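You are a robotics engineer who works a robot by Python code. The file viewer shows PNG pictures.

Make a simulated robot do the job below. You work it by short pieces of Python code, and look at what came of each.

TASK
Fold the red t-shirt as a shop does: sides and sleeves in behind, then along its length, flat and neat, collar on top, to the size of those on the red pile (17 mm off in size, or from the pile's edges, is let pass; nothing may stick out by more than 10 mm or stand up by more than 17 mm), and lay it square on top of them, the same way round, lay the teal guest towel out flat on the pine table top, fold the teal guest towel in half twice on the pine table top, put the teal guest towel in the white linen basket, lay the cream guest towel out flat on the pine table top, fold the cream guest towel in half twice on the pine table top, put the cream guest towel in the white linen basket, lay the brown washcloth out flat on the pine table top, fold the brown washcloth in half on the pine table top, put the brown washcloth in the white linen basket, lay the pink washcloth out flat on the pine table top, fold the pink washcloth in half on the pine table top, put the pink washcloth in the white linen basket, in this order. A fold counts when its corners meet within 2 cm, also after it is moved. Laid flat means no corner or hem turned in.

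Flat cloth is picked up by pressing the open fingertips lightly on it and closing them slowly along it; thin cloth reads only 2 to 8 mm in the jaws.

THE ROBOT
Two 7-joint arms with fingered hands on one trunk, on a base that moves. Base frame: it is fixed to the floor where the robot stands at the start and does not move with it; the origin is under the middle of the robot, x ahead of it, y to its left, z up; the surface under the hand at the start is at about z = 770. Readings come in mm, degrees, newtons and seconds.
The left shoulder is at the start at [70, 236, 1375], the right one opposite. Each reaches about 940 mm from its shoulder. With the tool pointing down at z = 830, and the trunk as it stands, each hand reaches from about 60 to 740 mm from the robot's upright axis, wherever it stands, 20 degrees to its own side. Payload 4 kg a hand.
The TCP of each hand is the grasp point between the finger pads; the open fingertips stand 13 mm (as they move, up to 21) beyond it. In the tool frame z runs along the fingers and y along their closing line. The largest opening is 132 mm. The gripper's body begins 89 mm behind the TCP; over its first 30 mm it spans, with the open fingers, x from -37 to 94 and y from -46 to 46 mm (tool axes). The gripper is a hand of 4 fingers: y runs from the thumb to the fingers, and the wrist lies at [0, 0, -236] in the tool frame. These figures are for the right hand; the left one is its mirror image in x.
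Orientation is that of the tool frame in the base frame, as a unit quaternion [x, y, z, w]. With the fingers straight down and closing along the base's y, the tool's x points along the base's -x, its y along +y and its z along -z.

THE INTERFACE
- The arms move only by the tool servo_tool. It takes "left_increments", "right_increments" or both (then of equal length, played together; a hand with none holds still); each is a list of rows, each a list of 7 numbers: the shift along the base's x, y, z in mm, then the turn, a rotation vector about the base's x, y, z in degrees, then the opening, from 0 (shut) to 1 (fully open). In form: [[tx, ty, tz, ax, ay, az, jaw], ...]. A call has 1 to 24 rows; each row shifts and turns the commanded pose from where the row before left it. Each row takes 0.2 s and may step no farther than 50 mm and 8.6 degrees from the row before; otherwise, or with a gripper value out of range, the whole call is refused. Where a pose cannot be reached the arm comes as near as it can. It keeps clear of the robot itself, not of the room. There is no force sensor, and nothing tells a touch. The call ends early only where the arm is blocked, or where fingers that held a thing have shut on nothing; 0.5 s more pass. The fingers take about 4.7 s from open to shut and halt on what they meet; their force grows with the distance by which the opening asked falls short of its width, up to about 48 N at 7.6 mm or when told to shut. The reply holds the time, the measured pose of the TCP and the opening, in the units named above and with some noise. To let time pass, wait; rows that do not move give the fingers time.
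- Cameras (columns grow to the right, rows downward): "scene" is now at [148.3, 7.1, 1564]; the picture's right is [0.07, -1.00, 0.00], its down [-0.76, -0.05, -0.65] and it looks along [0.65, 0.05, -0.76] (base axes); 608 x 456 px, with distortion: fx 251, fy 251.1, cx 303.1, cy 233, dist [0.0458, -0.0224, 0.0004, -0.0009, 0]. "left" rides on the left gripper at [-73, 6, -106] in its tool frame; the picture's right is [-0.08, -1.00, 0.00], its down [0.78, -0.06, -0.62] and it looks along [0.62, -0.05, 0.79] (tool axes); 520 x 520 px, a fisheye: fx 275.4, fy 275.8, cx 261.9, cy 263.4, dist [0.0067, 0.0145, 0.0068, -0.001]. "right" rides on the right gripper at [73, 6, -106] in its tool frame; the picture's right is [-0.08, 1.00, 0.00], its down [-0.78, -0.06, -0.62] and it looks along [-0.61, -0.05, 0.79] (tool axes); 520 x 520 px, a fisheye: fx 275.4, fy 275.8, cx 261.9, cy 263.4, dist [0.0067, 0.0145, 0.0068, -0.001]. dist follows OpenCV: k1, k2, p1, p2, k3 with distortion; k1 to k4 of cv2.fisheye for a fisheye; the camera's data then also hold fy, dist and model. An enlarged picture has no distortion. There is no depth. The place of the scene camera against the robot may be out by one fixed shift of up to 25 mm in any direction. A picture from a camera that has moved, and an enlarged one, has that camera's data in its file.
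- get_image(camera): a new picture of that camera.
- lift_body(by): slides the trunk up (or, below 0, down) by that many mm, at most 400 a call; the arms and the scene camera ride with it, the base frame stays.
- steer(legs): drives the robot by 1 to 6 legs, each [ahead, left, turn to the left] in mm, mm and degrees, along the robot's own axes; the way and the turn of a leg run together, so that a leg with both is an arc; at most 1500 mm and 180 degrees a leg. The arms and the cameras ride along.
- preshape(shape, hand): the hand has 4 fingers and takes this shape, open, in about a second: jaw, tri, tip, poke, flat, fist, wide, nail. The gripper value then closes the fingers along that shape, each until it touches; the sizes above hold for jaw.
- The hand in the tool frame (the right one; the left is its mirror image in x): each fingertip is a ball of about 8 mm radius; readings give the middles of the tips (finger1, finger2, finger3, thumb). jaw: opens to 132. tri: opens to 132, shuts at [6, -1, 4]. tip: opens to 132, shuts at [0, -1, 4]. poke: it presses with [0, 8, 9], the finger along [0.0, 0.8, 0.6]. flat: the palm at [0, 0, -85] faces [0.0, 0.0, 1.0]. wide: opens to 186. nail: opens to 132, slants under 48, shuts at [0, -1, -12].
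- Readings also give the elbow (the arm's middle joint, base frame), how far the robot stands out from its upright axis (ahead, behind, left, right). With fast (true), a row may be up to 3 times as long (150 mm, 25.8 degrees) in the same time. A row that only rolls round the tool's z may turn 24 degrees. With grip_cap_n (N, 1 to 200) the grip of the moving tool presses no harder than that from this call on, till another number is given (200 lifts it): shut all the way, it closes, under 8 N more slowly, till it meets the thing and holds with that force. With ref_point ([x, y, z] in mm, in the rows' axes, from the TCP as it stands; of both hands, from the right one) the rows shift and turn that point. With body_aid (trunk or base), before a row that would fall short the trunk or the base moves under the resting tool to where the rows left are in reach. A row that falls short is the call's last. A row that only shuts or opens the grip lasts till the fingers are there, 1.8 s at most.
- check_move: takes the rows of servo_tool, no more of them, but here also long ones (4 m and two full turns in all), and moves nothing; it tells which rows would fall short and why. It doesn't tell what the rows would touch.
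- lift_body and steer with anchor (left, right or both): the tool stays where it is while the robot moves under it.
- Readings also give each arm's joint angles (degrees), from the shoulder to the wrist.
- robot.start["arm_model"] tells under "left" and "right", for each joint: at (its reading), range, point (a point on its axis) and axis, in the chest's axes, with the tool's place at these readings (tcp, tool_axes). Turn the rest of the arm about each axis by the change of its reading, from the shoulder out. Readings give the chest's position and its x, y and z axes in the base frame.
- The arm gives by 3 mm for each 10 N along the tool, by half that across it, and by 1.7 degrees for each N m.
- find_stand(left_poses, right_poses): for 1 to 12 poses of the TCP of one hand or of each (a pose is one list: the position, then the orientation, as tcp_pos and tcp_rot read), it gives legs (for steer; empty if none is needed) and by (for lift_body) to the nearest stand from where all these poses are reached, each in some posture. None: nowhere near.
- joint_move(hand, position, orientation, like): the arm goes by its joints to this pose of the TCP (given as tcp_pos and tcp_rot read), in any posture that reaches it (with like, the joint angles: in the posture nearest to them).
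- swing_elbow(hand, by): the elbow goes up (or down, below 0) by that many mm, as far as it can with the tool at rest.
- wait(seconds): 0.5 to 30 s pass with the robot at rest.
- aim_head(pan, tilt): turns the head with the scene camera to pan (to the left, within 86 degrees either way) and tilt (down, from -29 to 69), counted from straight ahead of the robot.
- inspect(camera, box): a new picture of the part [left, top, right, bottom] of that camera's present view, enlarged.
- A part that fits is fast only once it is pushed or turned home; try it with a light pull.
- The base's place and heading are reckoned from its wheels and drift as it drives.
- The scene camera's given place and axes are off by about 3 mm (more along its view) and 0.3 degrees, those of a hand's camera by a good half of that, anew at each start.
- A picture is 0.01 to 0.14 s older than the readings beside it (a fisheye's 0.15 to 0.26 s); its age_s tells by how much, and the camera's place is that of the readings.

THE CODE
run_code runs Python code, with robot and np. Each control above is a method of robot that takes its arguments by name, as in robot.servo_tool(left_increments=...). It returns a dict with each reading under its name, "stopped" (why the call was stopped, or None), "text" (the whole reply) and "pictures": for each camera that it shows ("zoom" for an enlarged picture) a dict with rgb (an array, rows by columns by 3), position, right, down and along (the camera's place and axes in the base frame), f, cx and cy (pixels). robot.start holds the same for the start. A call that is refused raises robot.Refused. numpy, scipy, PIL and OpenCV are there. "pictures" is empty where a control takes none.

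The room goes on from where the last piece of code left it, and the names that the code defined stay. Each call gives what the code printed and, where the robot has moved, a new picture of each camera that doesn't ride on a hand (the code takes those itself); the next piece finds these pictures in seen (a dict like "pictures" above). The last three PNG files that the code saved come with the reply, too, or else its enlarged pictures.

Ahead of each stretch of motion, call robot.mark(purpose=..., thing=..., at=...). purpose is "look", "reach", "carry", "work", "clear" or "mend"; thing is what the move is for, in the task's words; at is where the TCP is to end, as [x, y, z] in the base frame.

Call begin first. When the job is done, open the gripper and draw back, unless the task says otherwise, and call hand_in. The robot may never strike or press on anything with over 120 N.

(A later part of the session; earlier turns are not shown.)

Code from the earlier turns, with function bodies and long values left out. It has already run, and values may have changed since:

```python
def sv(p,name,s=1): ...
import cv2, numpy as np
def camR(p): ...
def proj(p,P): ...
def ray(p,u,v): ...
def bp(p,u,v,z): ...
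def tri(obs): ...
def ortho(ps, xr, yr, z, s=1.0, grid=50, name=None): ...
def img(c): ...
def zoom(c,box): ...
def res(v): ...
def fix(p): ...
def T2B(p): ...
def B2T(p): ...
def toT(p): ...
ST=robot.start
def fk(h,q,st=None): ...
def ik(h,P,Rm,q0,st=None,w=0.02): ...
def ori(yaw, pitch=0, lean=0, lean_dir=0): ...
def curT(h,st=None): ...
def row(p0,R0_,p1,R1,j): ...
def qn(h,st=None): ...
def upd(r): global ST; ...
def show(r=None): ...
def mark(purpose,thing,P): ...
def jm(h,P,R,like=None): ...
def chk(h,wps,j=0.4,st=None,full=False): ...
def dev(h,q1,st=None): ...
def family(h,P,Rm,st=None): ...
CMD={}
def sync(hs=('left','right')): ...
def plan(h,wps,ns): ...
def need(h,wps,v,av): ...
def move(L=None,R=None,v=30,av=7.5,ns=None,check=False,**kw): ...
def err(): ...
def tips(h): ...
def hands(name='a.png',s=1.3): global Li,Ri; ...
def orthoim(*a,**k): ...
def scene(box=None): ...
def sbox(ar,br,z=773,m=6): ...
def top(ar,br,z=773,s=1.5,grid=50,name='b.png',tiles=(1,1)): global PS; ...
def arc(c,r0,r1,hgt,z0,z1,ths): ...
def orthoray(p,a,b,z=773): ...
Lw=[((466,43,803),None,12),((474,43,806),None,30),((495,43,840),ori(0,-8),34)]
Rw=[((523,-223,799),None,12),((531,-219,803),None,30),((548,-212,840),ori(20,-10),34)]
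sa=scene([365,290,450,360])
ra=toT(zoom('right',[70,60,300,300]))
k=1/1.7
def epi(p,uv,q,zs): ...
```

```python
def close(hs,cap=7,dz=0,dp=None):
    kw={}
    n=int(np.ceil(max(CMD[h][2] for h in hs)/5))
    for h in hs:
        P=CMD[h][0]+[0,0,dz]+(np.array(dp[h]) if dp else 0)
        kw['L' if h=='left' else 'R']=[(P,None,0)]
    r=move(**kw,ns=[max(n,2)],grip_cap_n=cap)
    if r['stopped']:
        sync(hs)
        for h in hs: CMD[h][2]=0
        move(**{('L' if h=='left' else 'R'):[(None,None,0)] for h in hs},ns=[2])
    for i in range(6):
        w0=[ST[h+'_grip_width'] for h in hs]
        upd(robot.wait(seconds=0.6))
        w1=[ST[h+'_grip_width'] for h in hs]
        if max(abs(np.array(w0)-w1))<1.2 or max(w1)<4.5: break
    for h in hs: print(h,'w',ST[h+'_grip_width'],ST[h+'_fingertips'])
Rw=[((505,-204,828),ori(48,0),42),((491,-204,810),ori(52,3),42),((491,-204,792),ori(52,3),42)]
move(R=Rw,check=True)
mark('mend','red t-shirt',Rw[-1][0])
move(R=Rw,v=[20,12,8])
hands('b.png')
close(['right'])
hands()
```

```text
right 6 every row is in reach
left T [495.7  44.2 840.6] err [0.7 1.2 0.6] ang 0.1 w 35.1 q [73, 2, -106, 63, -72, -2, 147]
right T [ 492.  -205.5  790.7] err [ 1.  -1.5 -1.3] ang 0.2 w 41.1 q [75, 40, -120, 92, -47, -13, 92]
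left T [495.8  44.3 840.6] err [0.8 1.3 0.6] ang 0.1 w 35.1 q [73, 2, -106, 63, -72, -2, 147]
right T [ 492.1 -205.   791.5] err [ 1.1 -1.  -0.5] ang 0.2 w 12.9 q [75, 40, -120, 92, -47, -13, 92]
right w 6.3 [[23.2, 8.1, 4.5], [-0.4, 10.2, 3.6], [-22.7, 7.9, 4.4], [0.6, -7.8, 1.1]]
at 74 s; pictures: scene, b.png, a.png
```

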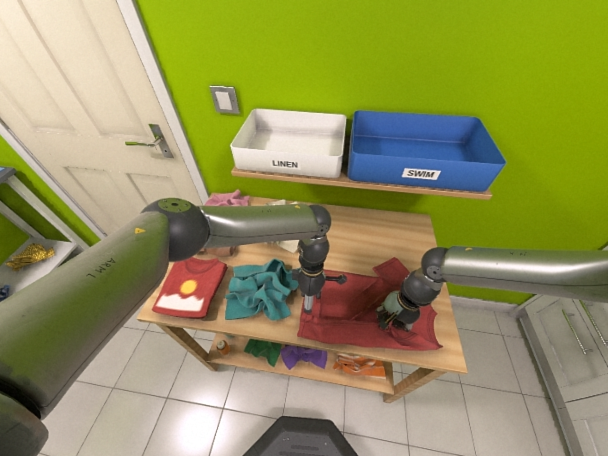

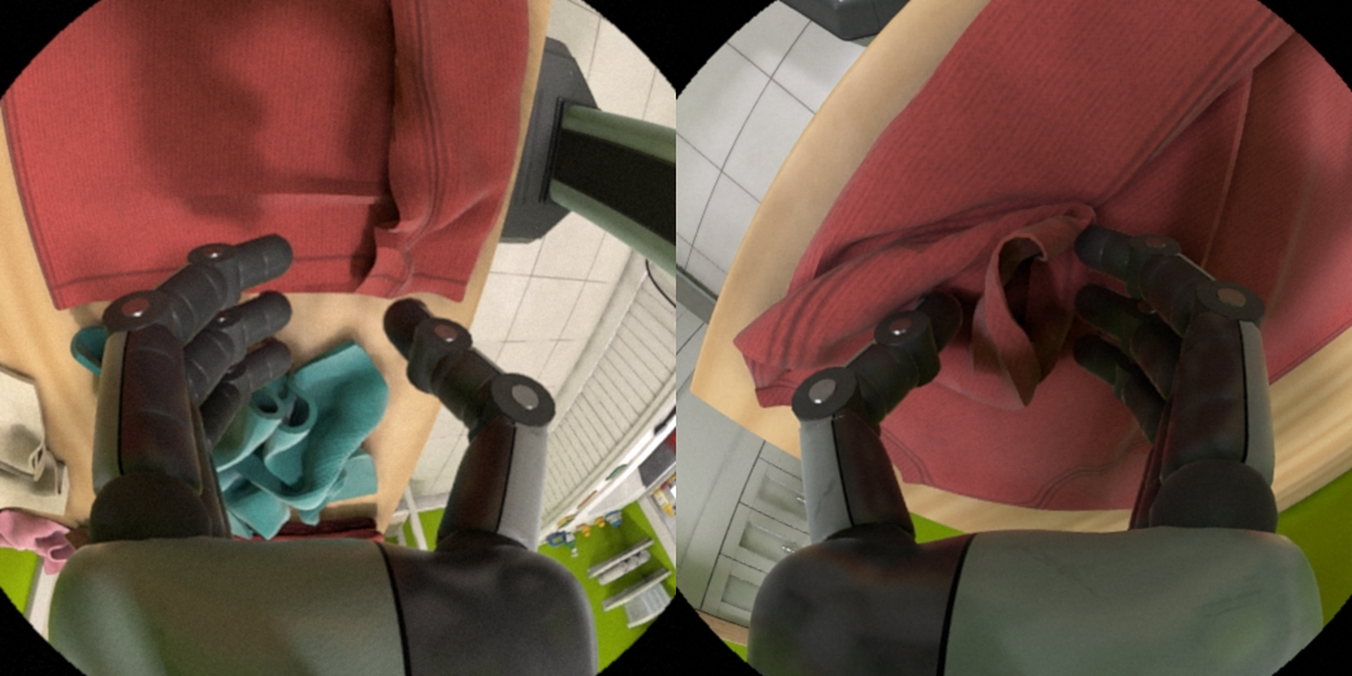

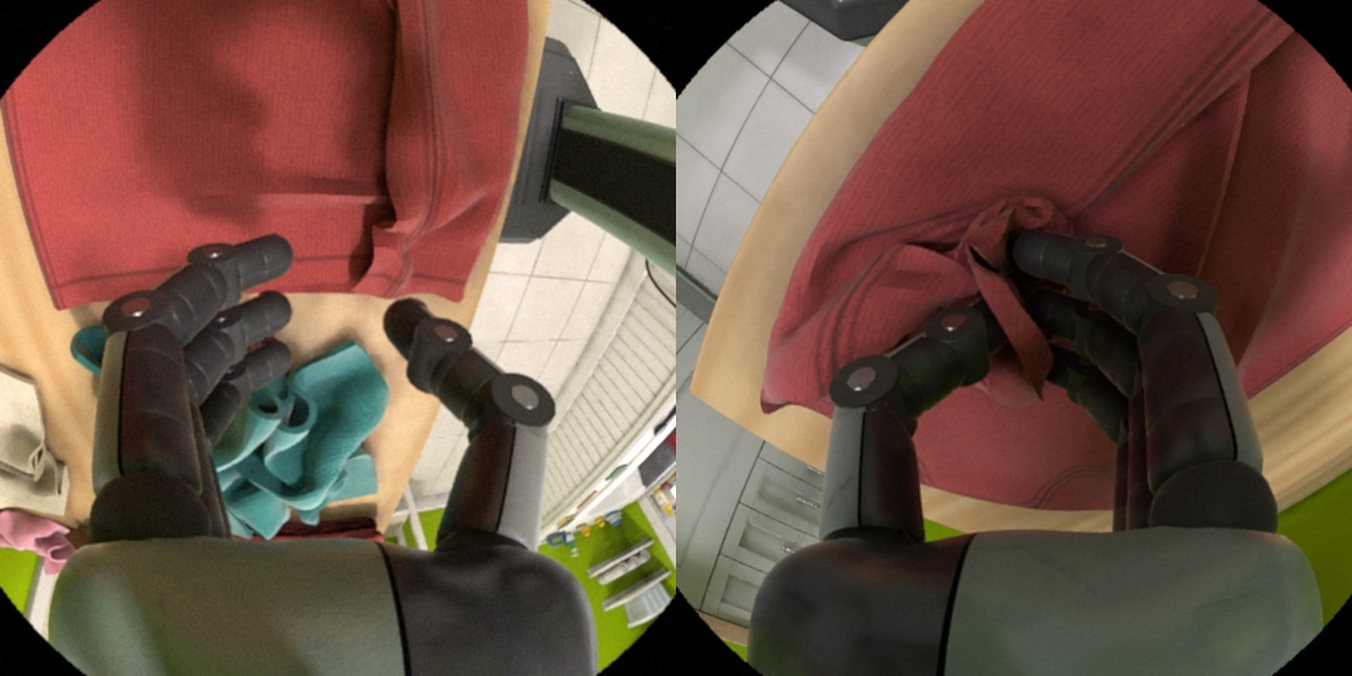

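```python
Rw=[((505,-207,797),ori(42,-12),0),((518,-209,796),ori(33,-30),0)]
move(R=Rw,check=True)
mark('mend','red t-shirt',Rw[-1][0])
move(R=Rw,v=10)
hands();top((340,800),(-430,130),s=2,tiles=(1,2));
```

```text
right 6 every row is in reach
left T [495.9  45.  840.4] err [0.9 2.  0.4] ang 0.1 w 35.1 q [73, 2, -106, 63, -72, -2, 147]
right T [ 520.7 -207.9  795.1] err [ 2.7  1.1 -0.9] ang 0.3 w 6.3 q [70, -1, -144, 28, -74, 38, 96]
at 76 s; pictures: scene, a.png, b.png
```

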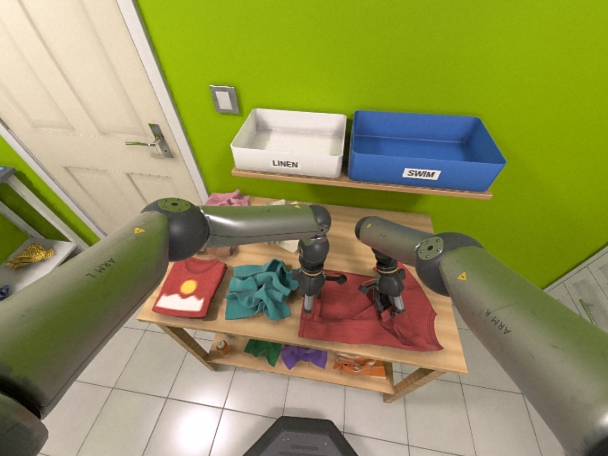

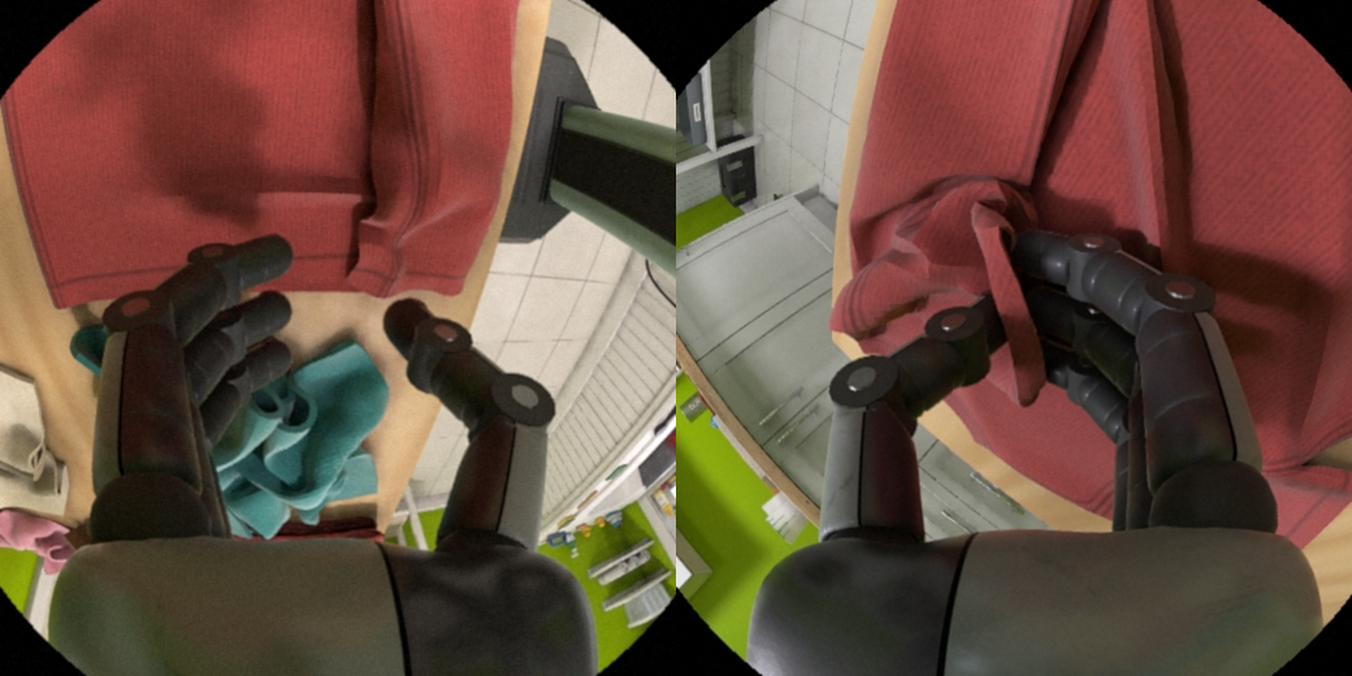

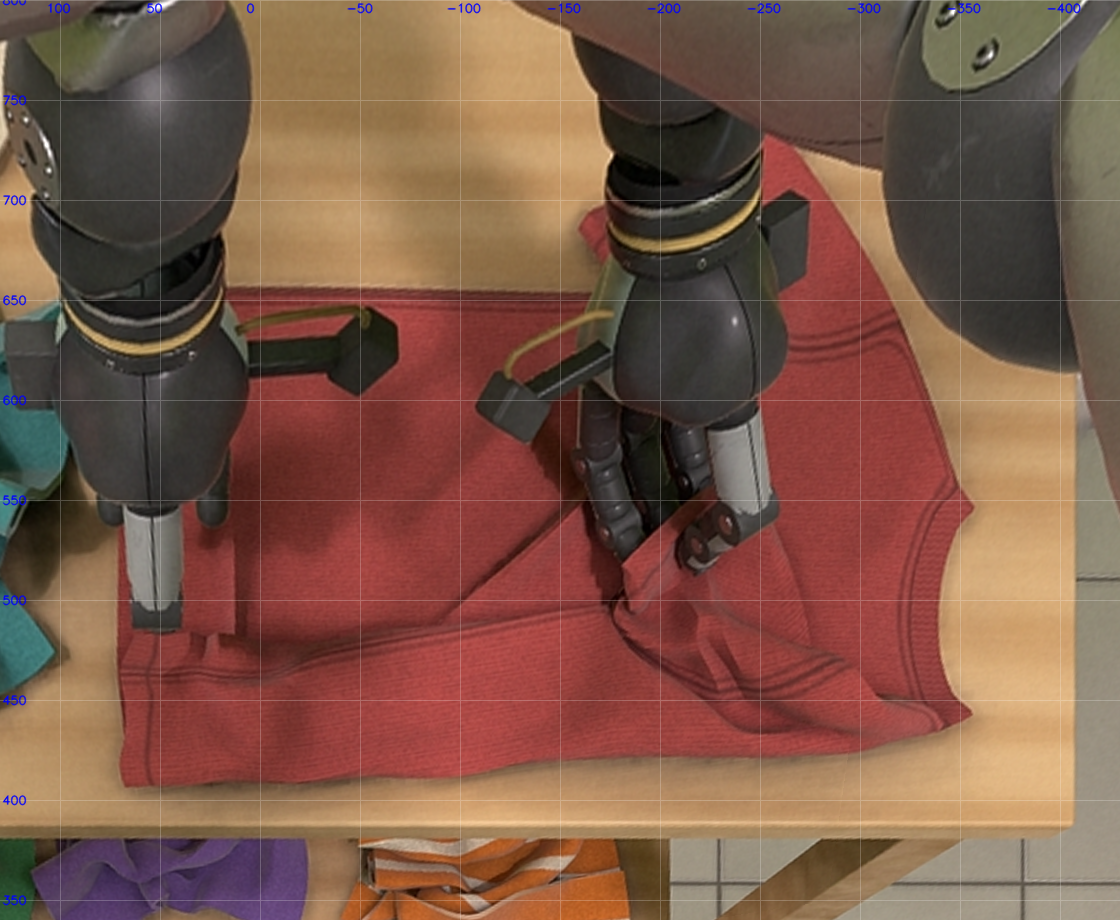

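```python
mark('mend','red t-shirt',(540,-228,825))
move(R=[((524,-205,797),None,16),((532,-201,803),ori(33,-24),32),((543,-222,832),ori(33,-5),36)],ns=[3,4,4])
hands();top((340,800),(-430,130),s=2,tiles=(1,2));
```

```text
left T [495.3  43.6 840.6] err [0.3 0.6 0.6] ang 0.1 w 35.1 q [73, 2, -106, 63, -72, -2, 147]
right T [ 540.5 -225.3  832.5] err [-2.5 -3.3  0.5] ang 0.7 w 34.8 q [79, 36, -116, 80, -61, -3, 108]
at 79 s; pictures: scene, a.png, b.png
```

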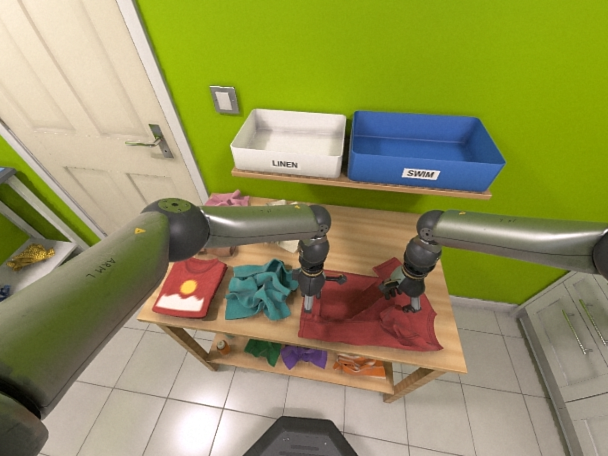

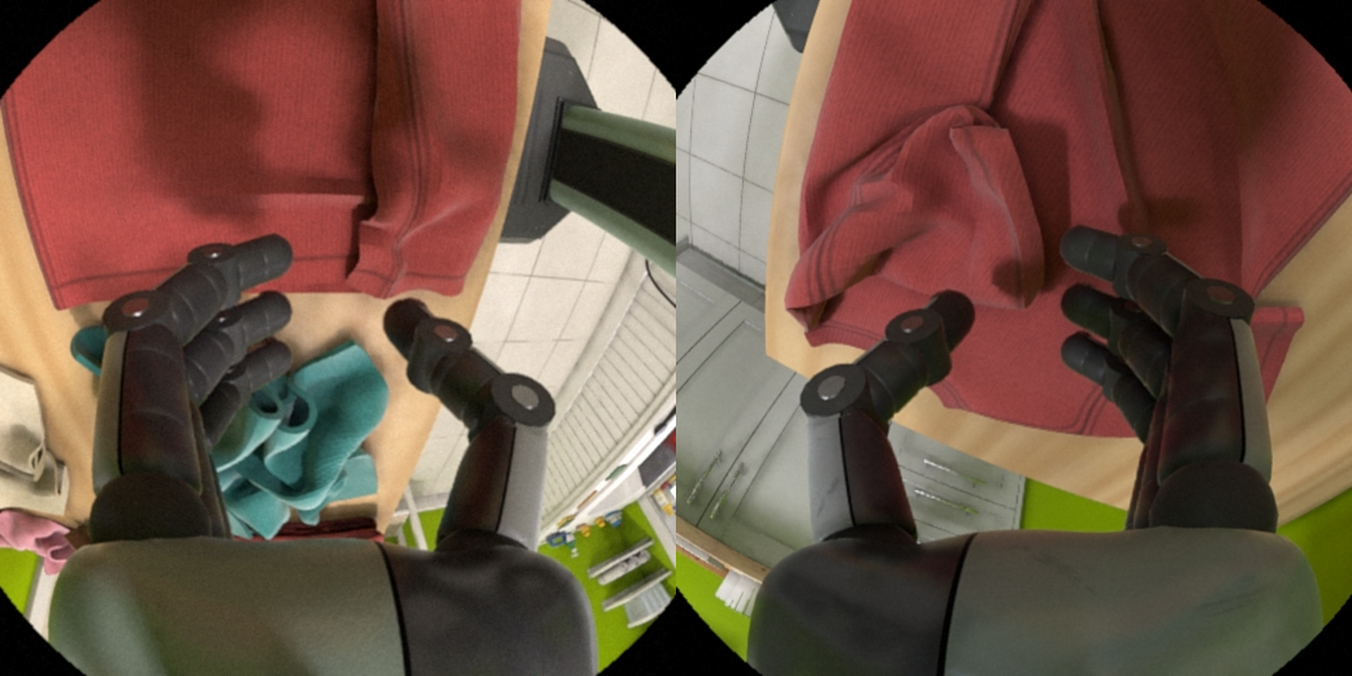

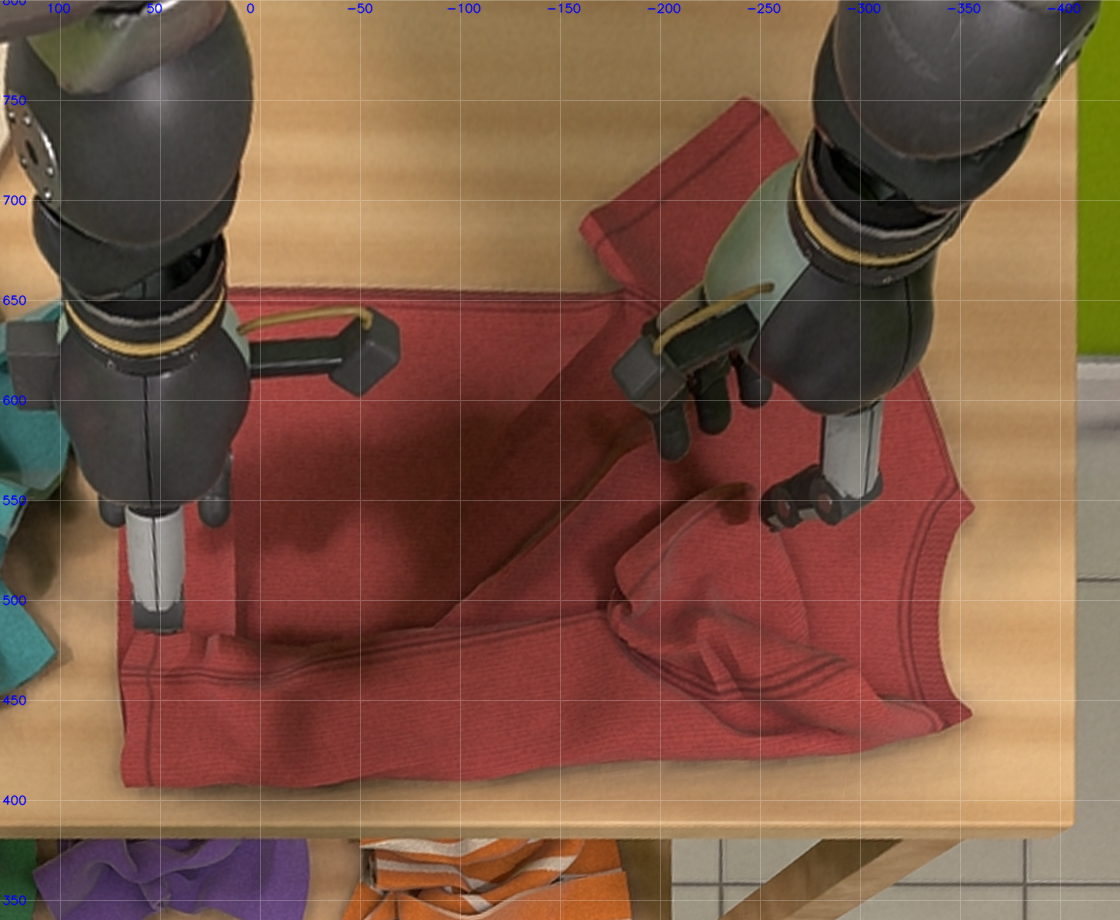

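```python
sa=scene([365,290,450,360]);sv(sa,'a.png',1.7)
ra=toT(zoom('right',[70,60,310,300]));sv(ra,'b.png',1.7)
```

```text
at 79 s; pictures: a.png, b.png
```

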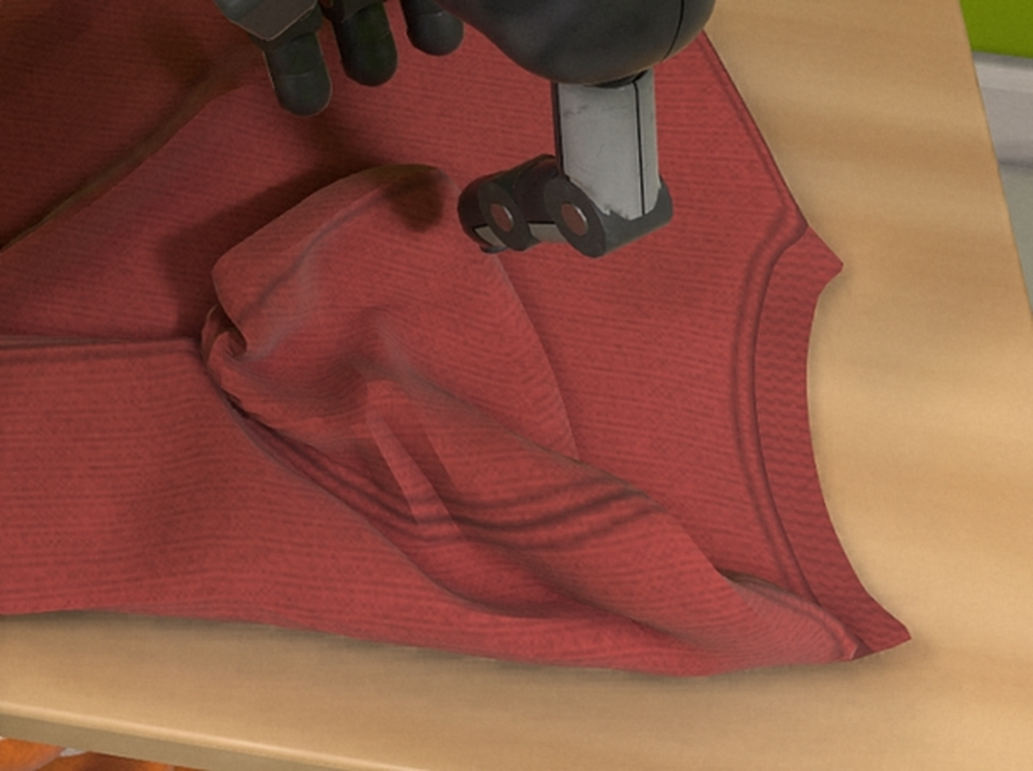

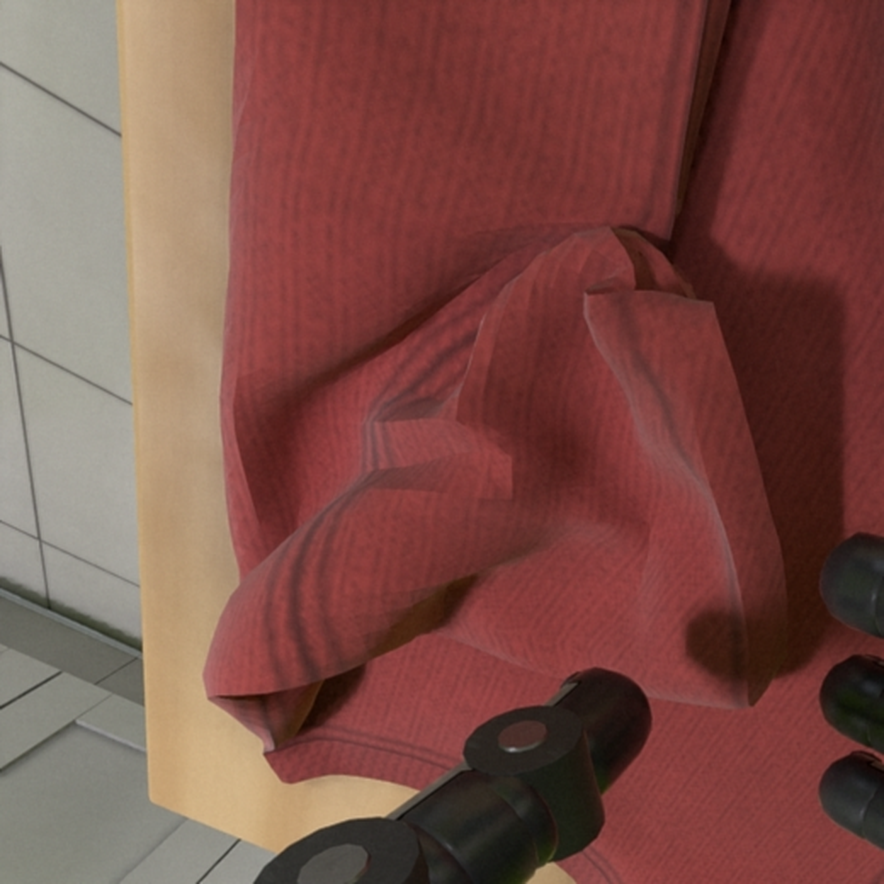

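```python
for n,a,b in [('armhole top',(648,497),(320,680)),('peak',(722,572),(208,692)),('tip',(445,172),(752,707)),('cuff in',(213,268),(712,302)),('seam mid',(455,530),(370,472)),('collar',(910,637),(285,782))]:
    print(n,tri([(sa,a[0]*k,a[1]*k),(ra,b[0]*k,b[1]*k)]))
```

```text
armhole top (array([ 457.8, -282.2,  802.7]), array([1., 1.]))
peak (array([ 437.8, -294.7,  809.4]), array([0., 0.]))
tip (array([ 551.3, -243.6,  788.3]), array([2.3, 2.3]))
cuff in (array([ 505.3, -172.8,  797.5]), array([0.7, 0.7]))
seam mid (array([ 450.6, -239.8,  778.4]), array([1.5, 1.5]))
collar (array([ 442. , -355.9,  774.7]), array([0.4, 0.4]))
at 79 s; pictures: none, as the robot has not moved
```

```python
Rw=[((470,-270,828),ori(8,3),40),((455,-277,818),ori(3,3),40),((455,-277,798),ori(3,3),40)]
mark('mend','red t-shirt',Rw[-1][0])
move(R=Rw,v=[25,12,8])
hands('b.png')
close(['right'])
hands('c.png')
move(R=[((456,-295,797),None,0),((458,-312,790),ori(0,0),0)],v=8)
hands()
```

```text
left T [495.7  44.2 840.2] err [0.7 1.2 0.2] ang 0.1 w 35.1 q [73, 2, -106, 63, -72, -2, 147]
right T [ 451.9 -279.8  797.5] err [-3.1 -2.8 -0.5] ang 0.5 w 38.1 q [70, 55, -114, 100, -48, -21, 133]
left T [495.5  44.1 840.5] err [0.5 1.1 0.5] ang 0.1 w 35.1 q [73, 2, -106, 63, -72, -2, 147]
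right T [ 452.2 -279.7  797.9] err [-2.8 -2.7 -0.1] ang 0.7 w 11.1 q [70, 55, -114, 100, -48, -21, 133]
right w 4.1 [[23.6, 8.0, 4.4], [-0.1, 11.3, 5.4], [-23.3, 8.3, 3.6], [0.6, -7.7, 2.7]]
left T [495.6  44.  840.5] err [0.6 1.  0.5] ang 0.1 w 35.1 q [73, 2, -106, 63, -72, -2, 147]
right T [ 455.  -314.9  789.7] err [-3.  -2.9 -0.3] ang 0.2 w 2.6 q [69, 56, -113, 95, -50, -15, 131]
at 86 s; pictures: scene, b.png, c.png, a.png
```

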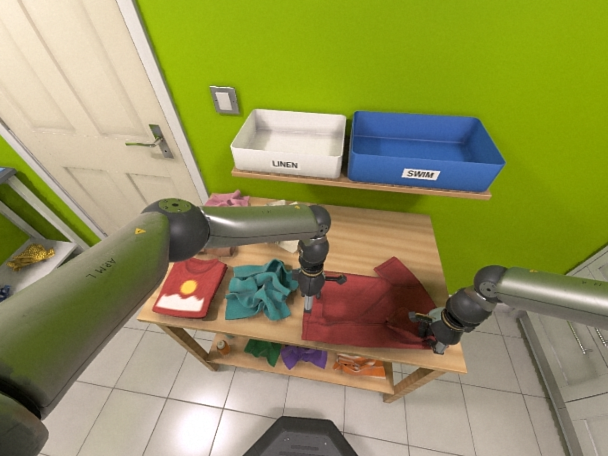

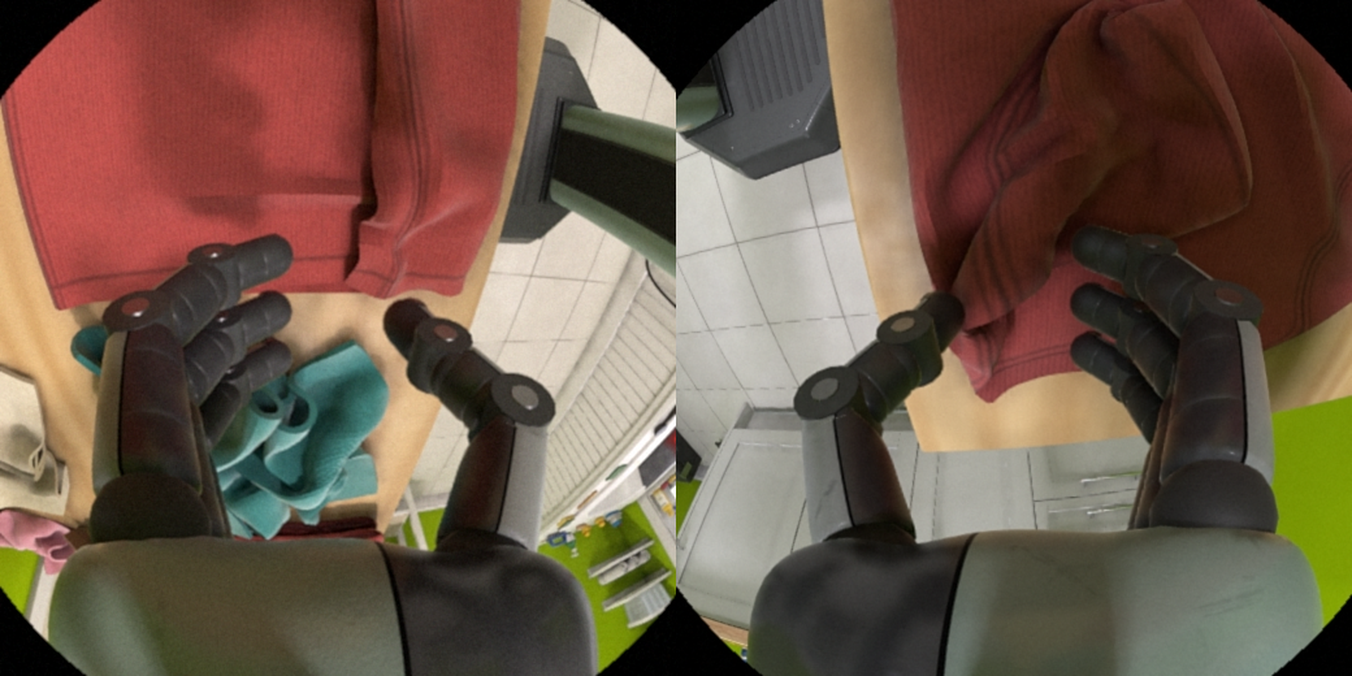

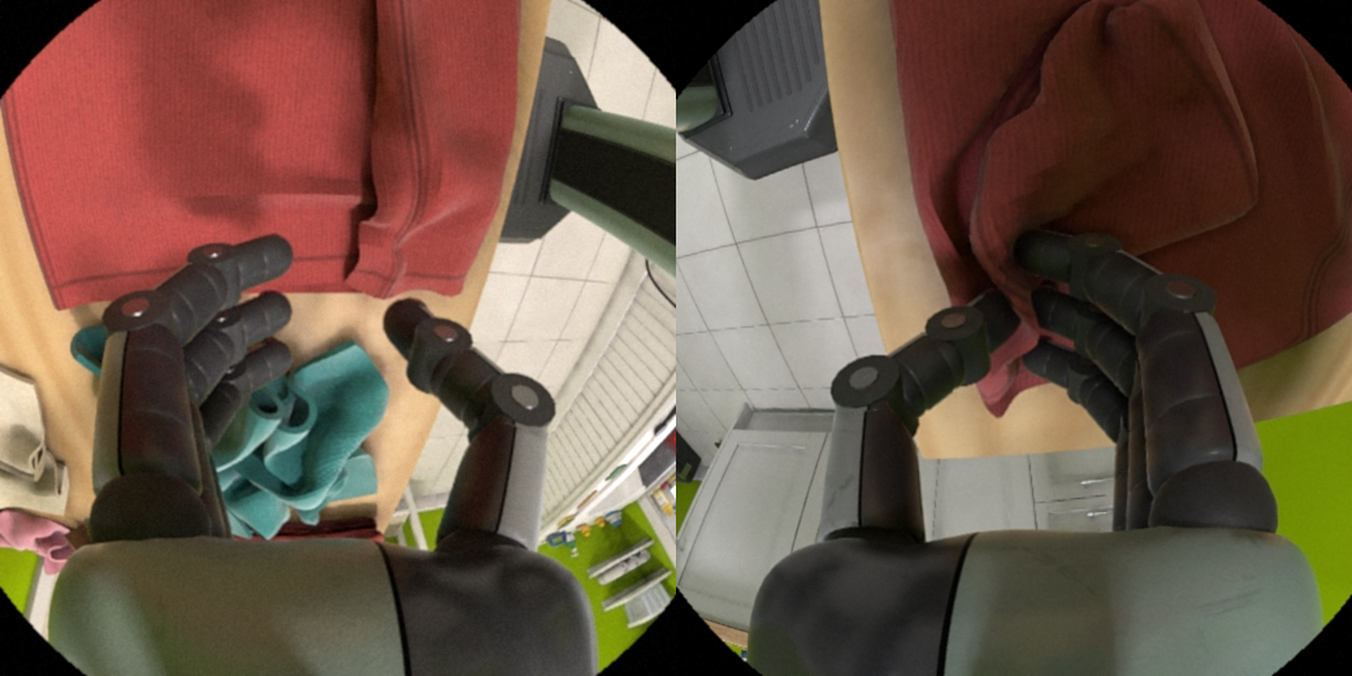

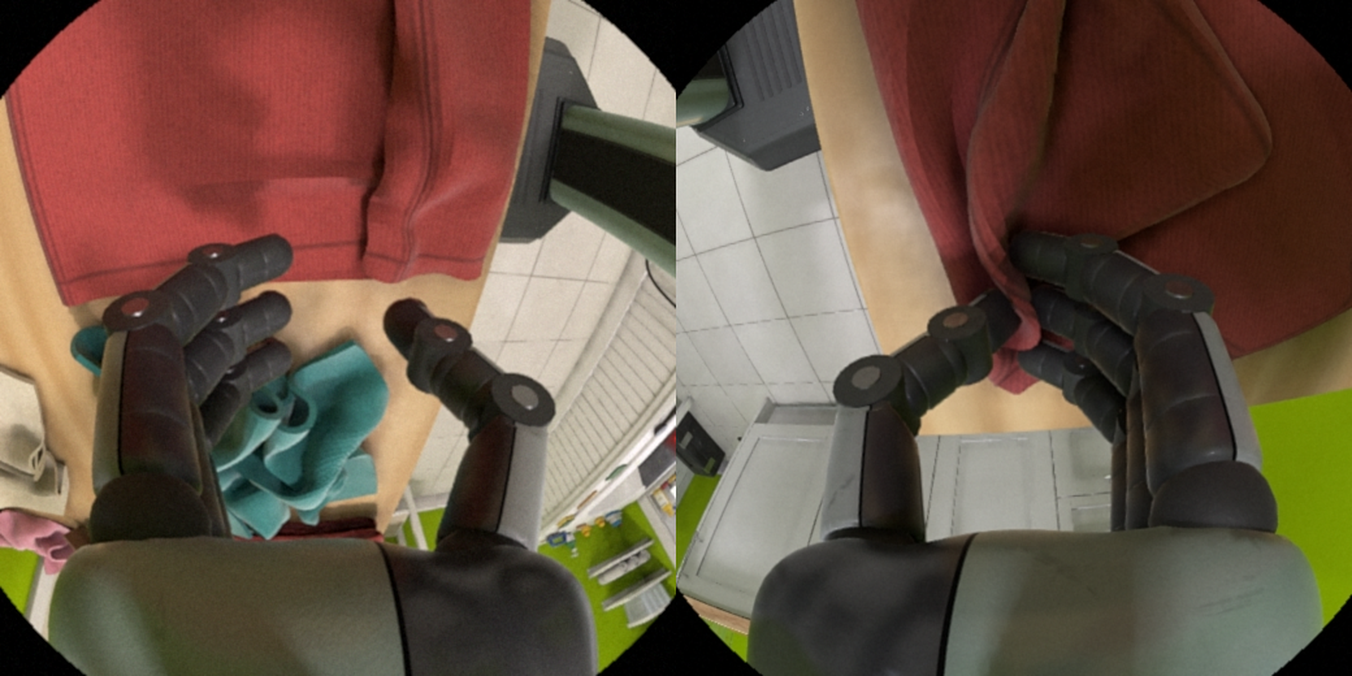

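```python
top((340,800),(-430,130),s=2,tiles=(1,2));sv(orthoim(toT(Ri),(380,620),(-420,-180),776,3.5,grid=20),'a.png')
```

```text
at 86 s; pictures: b.png, a.png
```

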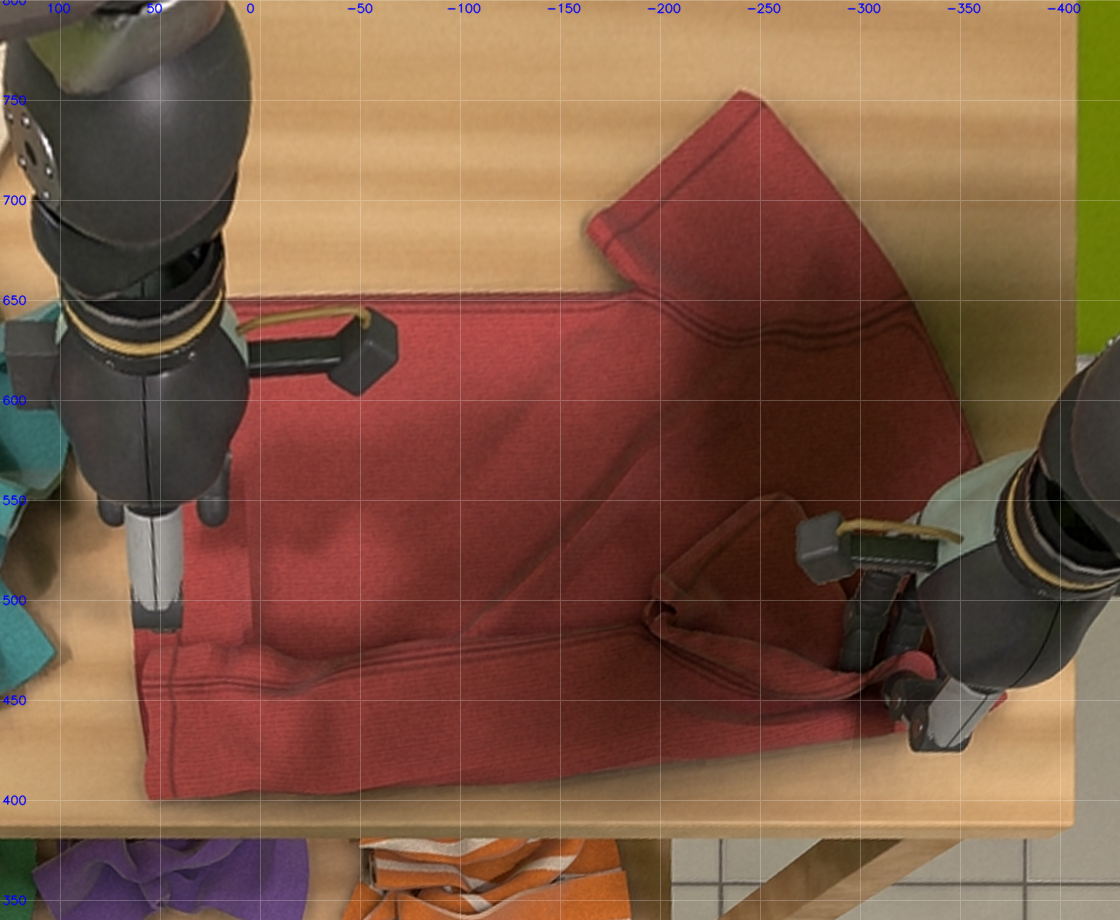

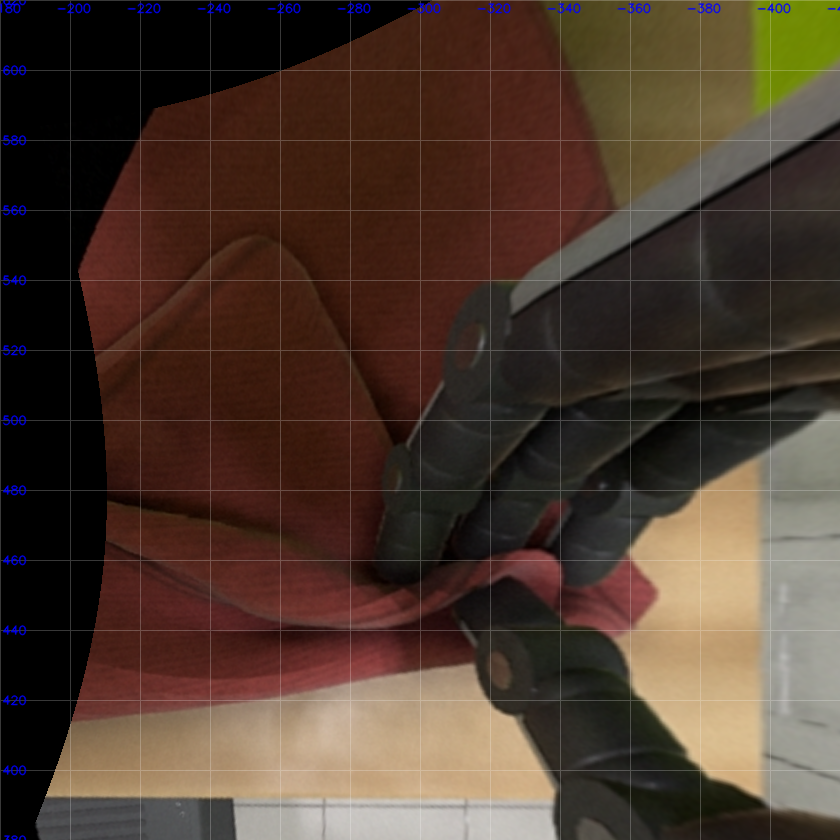

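```python
sync(['right']);CMD['right'][2]=0
mark('mend','red t-shirt',(425,-312,791))
move(R=[((440,-313,796),None,0),((424,-310,791),ori(0,-8),0)],v=8)
hands('c.png')
move(R=[((424,-310,791),None,14),((428,-309,797),None,30),((470,-285,835),ori(20,0),34)],ns=[3,4,4])
hands();top((340,800),(-430,130),s=2,tiles=(1,2));
```

```text
left T [495.7  44.  840.5] err [0.7 1.  0.5] ang 0.1 w 35.1 q [73, 2, -106, 63, -72, -2, 147]
right T [ 424.8 -310.   791.7] err [ 0.8 -0.   0.7] ang 0.4 w 2.6 q [69, 54, -112, 94, -56, -10, 133]
left T [495.4  44.1 840.5] err [0.4 1.1 0.5] ang 0.1 w 35.1 q [73, 2, -106, 63, -72, -2, 147]
right T [ 470.1 -284.2  835.4] err [0.1 0.8 0.4] ang 0.5 w 34.4 q [76, 54, -114, 100, -56, -14, 118]
at 91 s; pictures: scene, c.png, a.png, b.png
```

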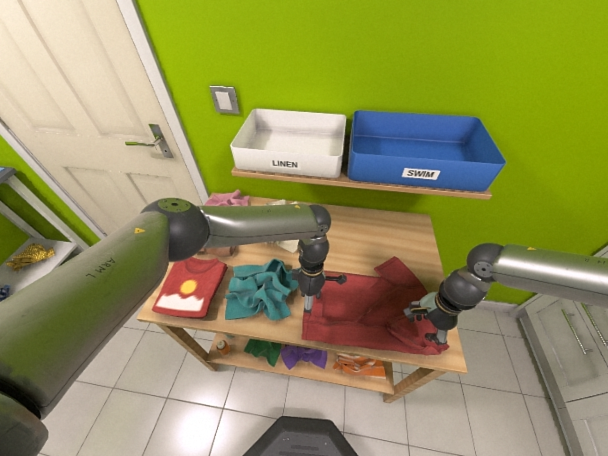

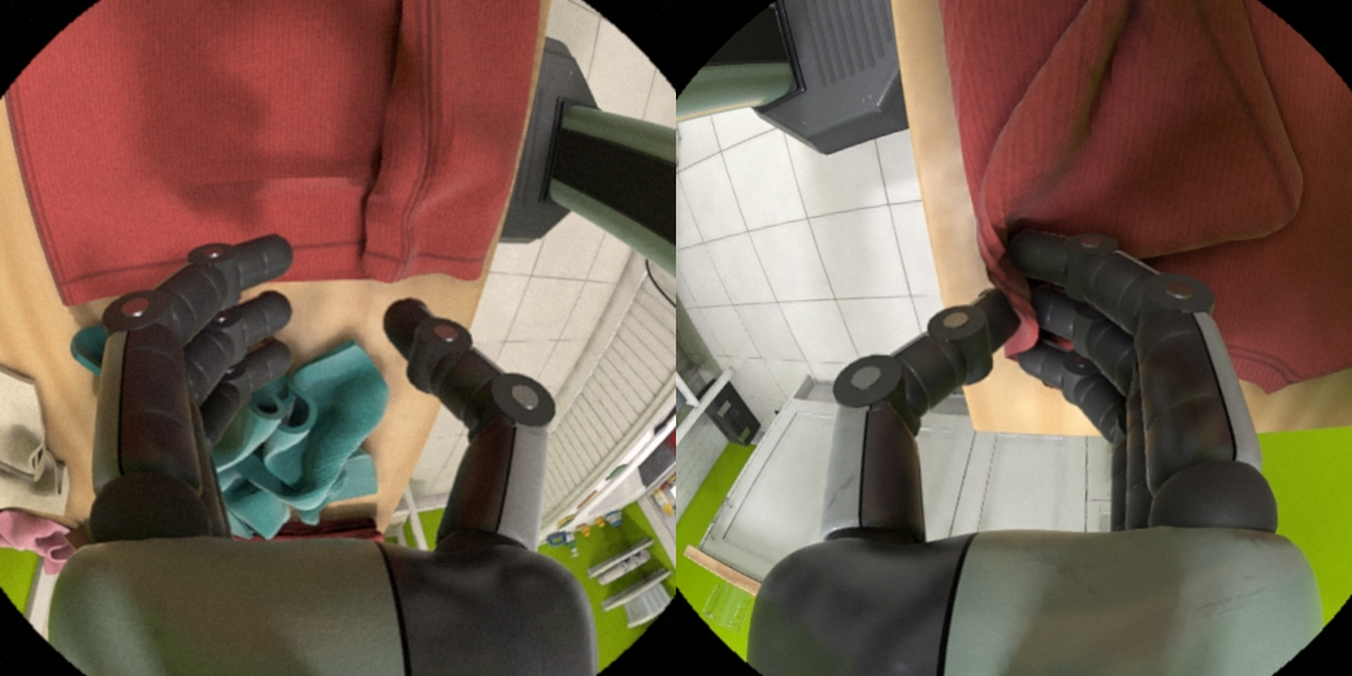

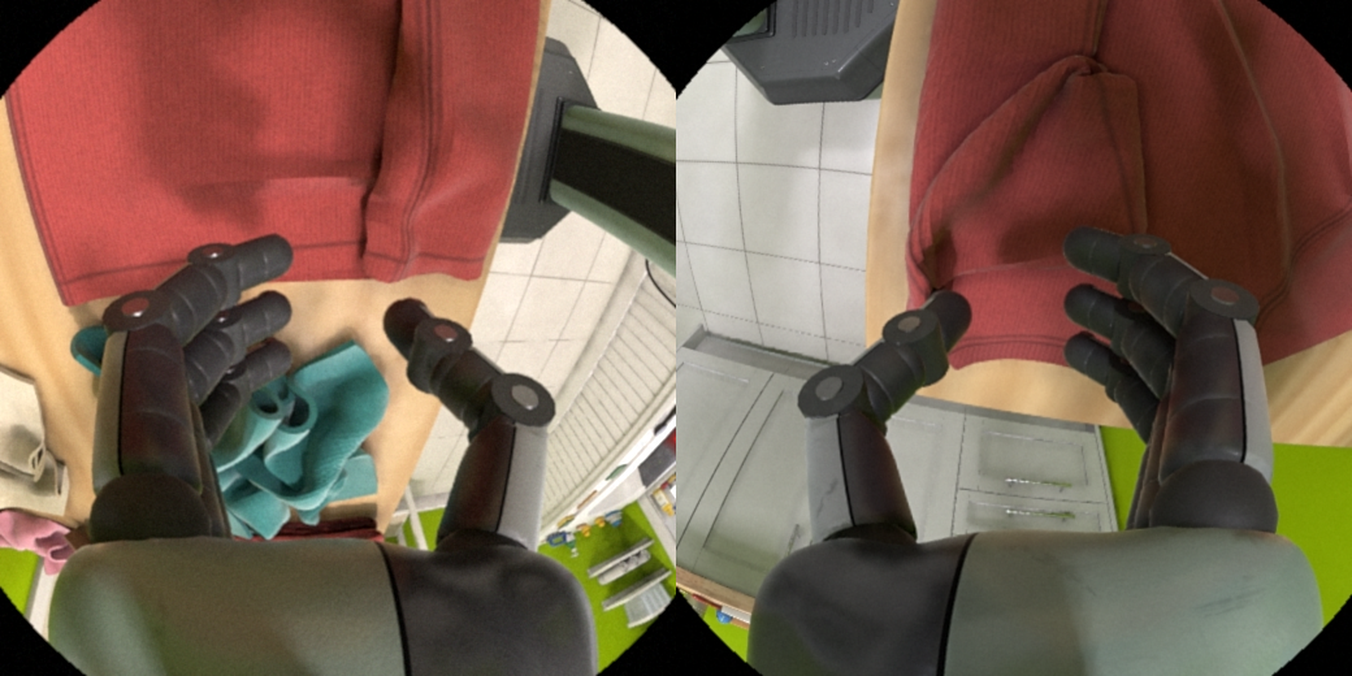

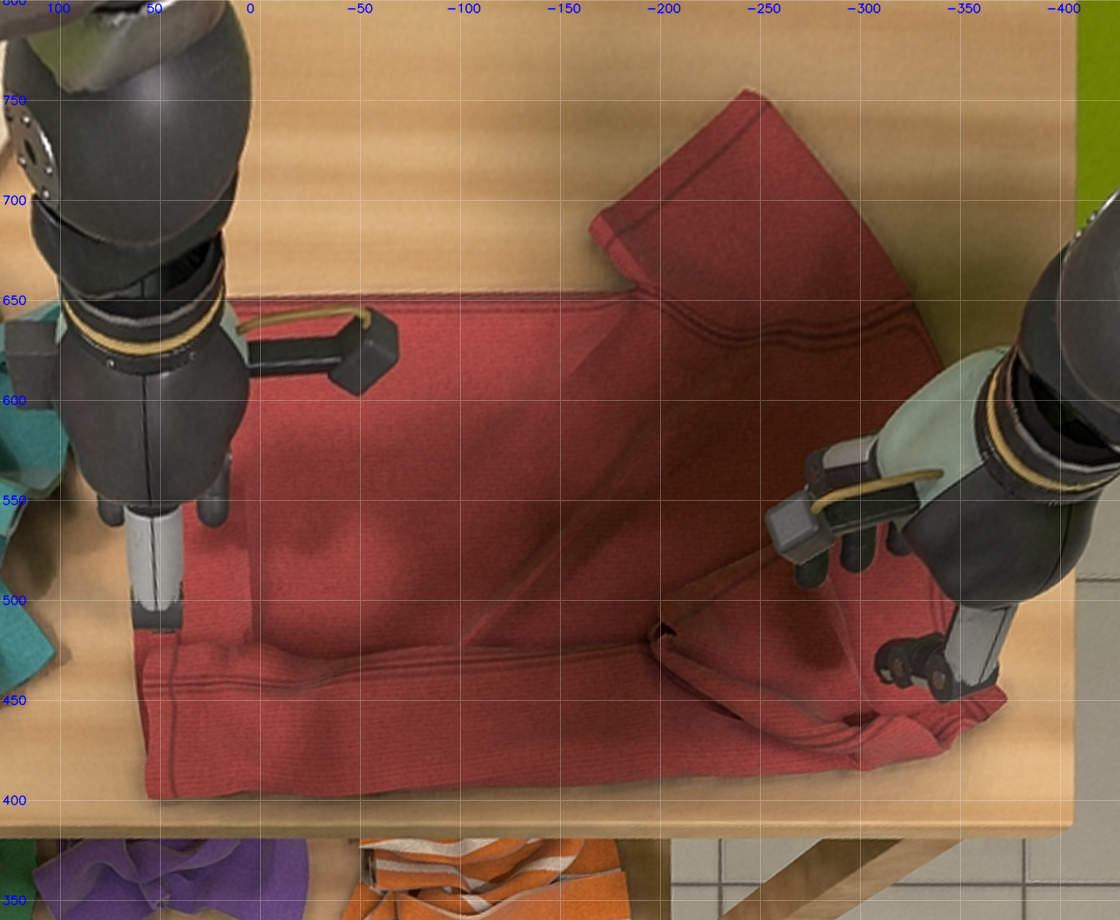

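```python
Rprev=Ri
mark('mend','red t-shirt',(515,-255,812))
move(R=[((512,-256,815),ori(28,3),32)],v=15)
hands()
sv(np.hstack([orthoim(toT(Rprev),(400,580),(-350,-170),778,3.5,grid=20),orthoim(toT(Ri),(400,580),(-350,-170),778,3.5,grid=20)]),'b.png')
```

```text
left T [495.7  44.2 840.3] err [0.7 1.2 0.3] ang 0.1 w 35.1 q [73, 2, -106, 63, -72, -2, 147]
right T [ 512.5 -255.   814.8] err [ 0.5  1.  -0.2] ang 0.3 w 32.9 q [75, 47, -115, 92, -51, -12, 110]
at 92 s; pictures: scene, a.png, b.png
```

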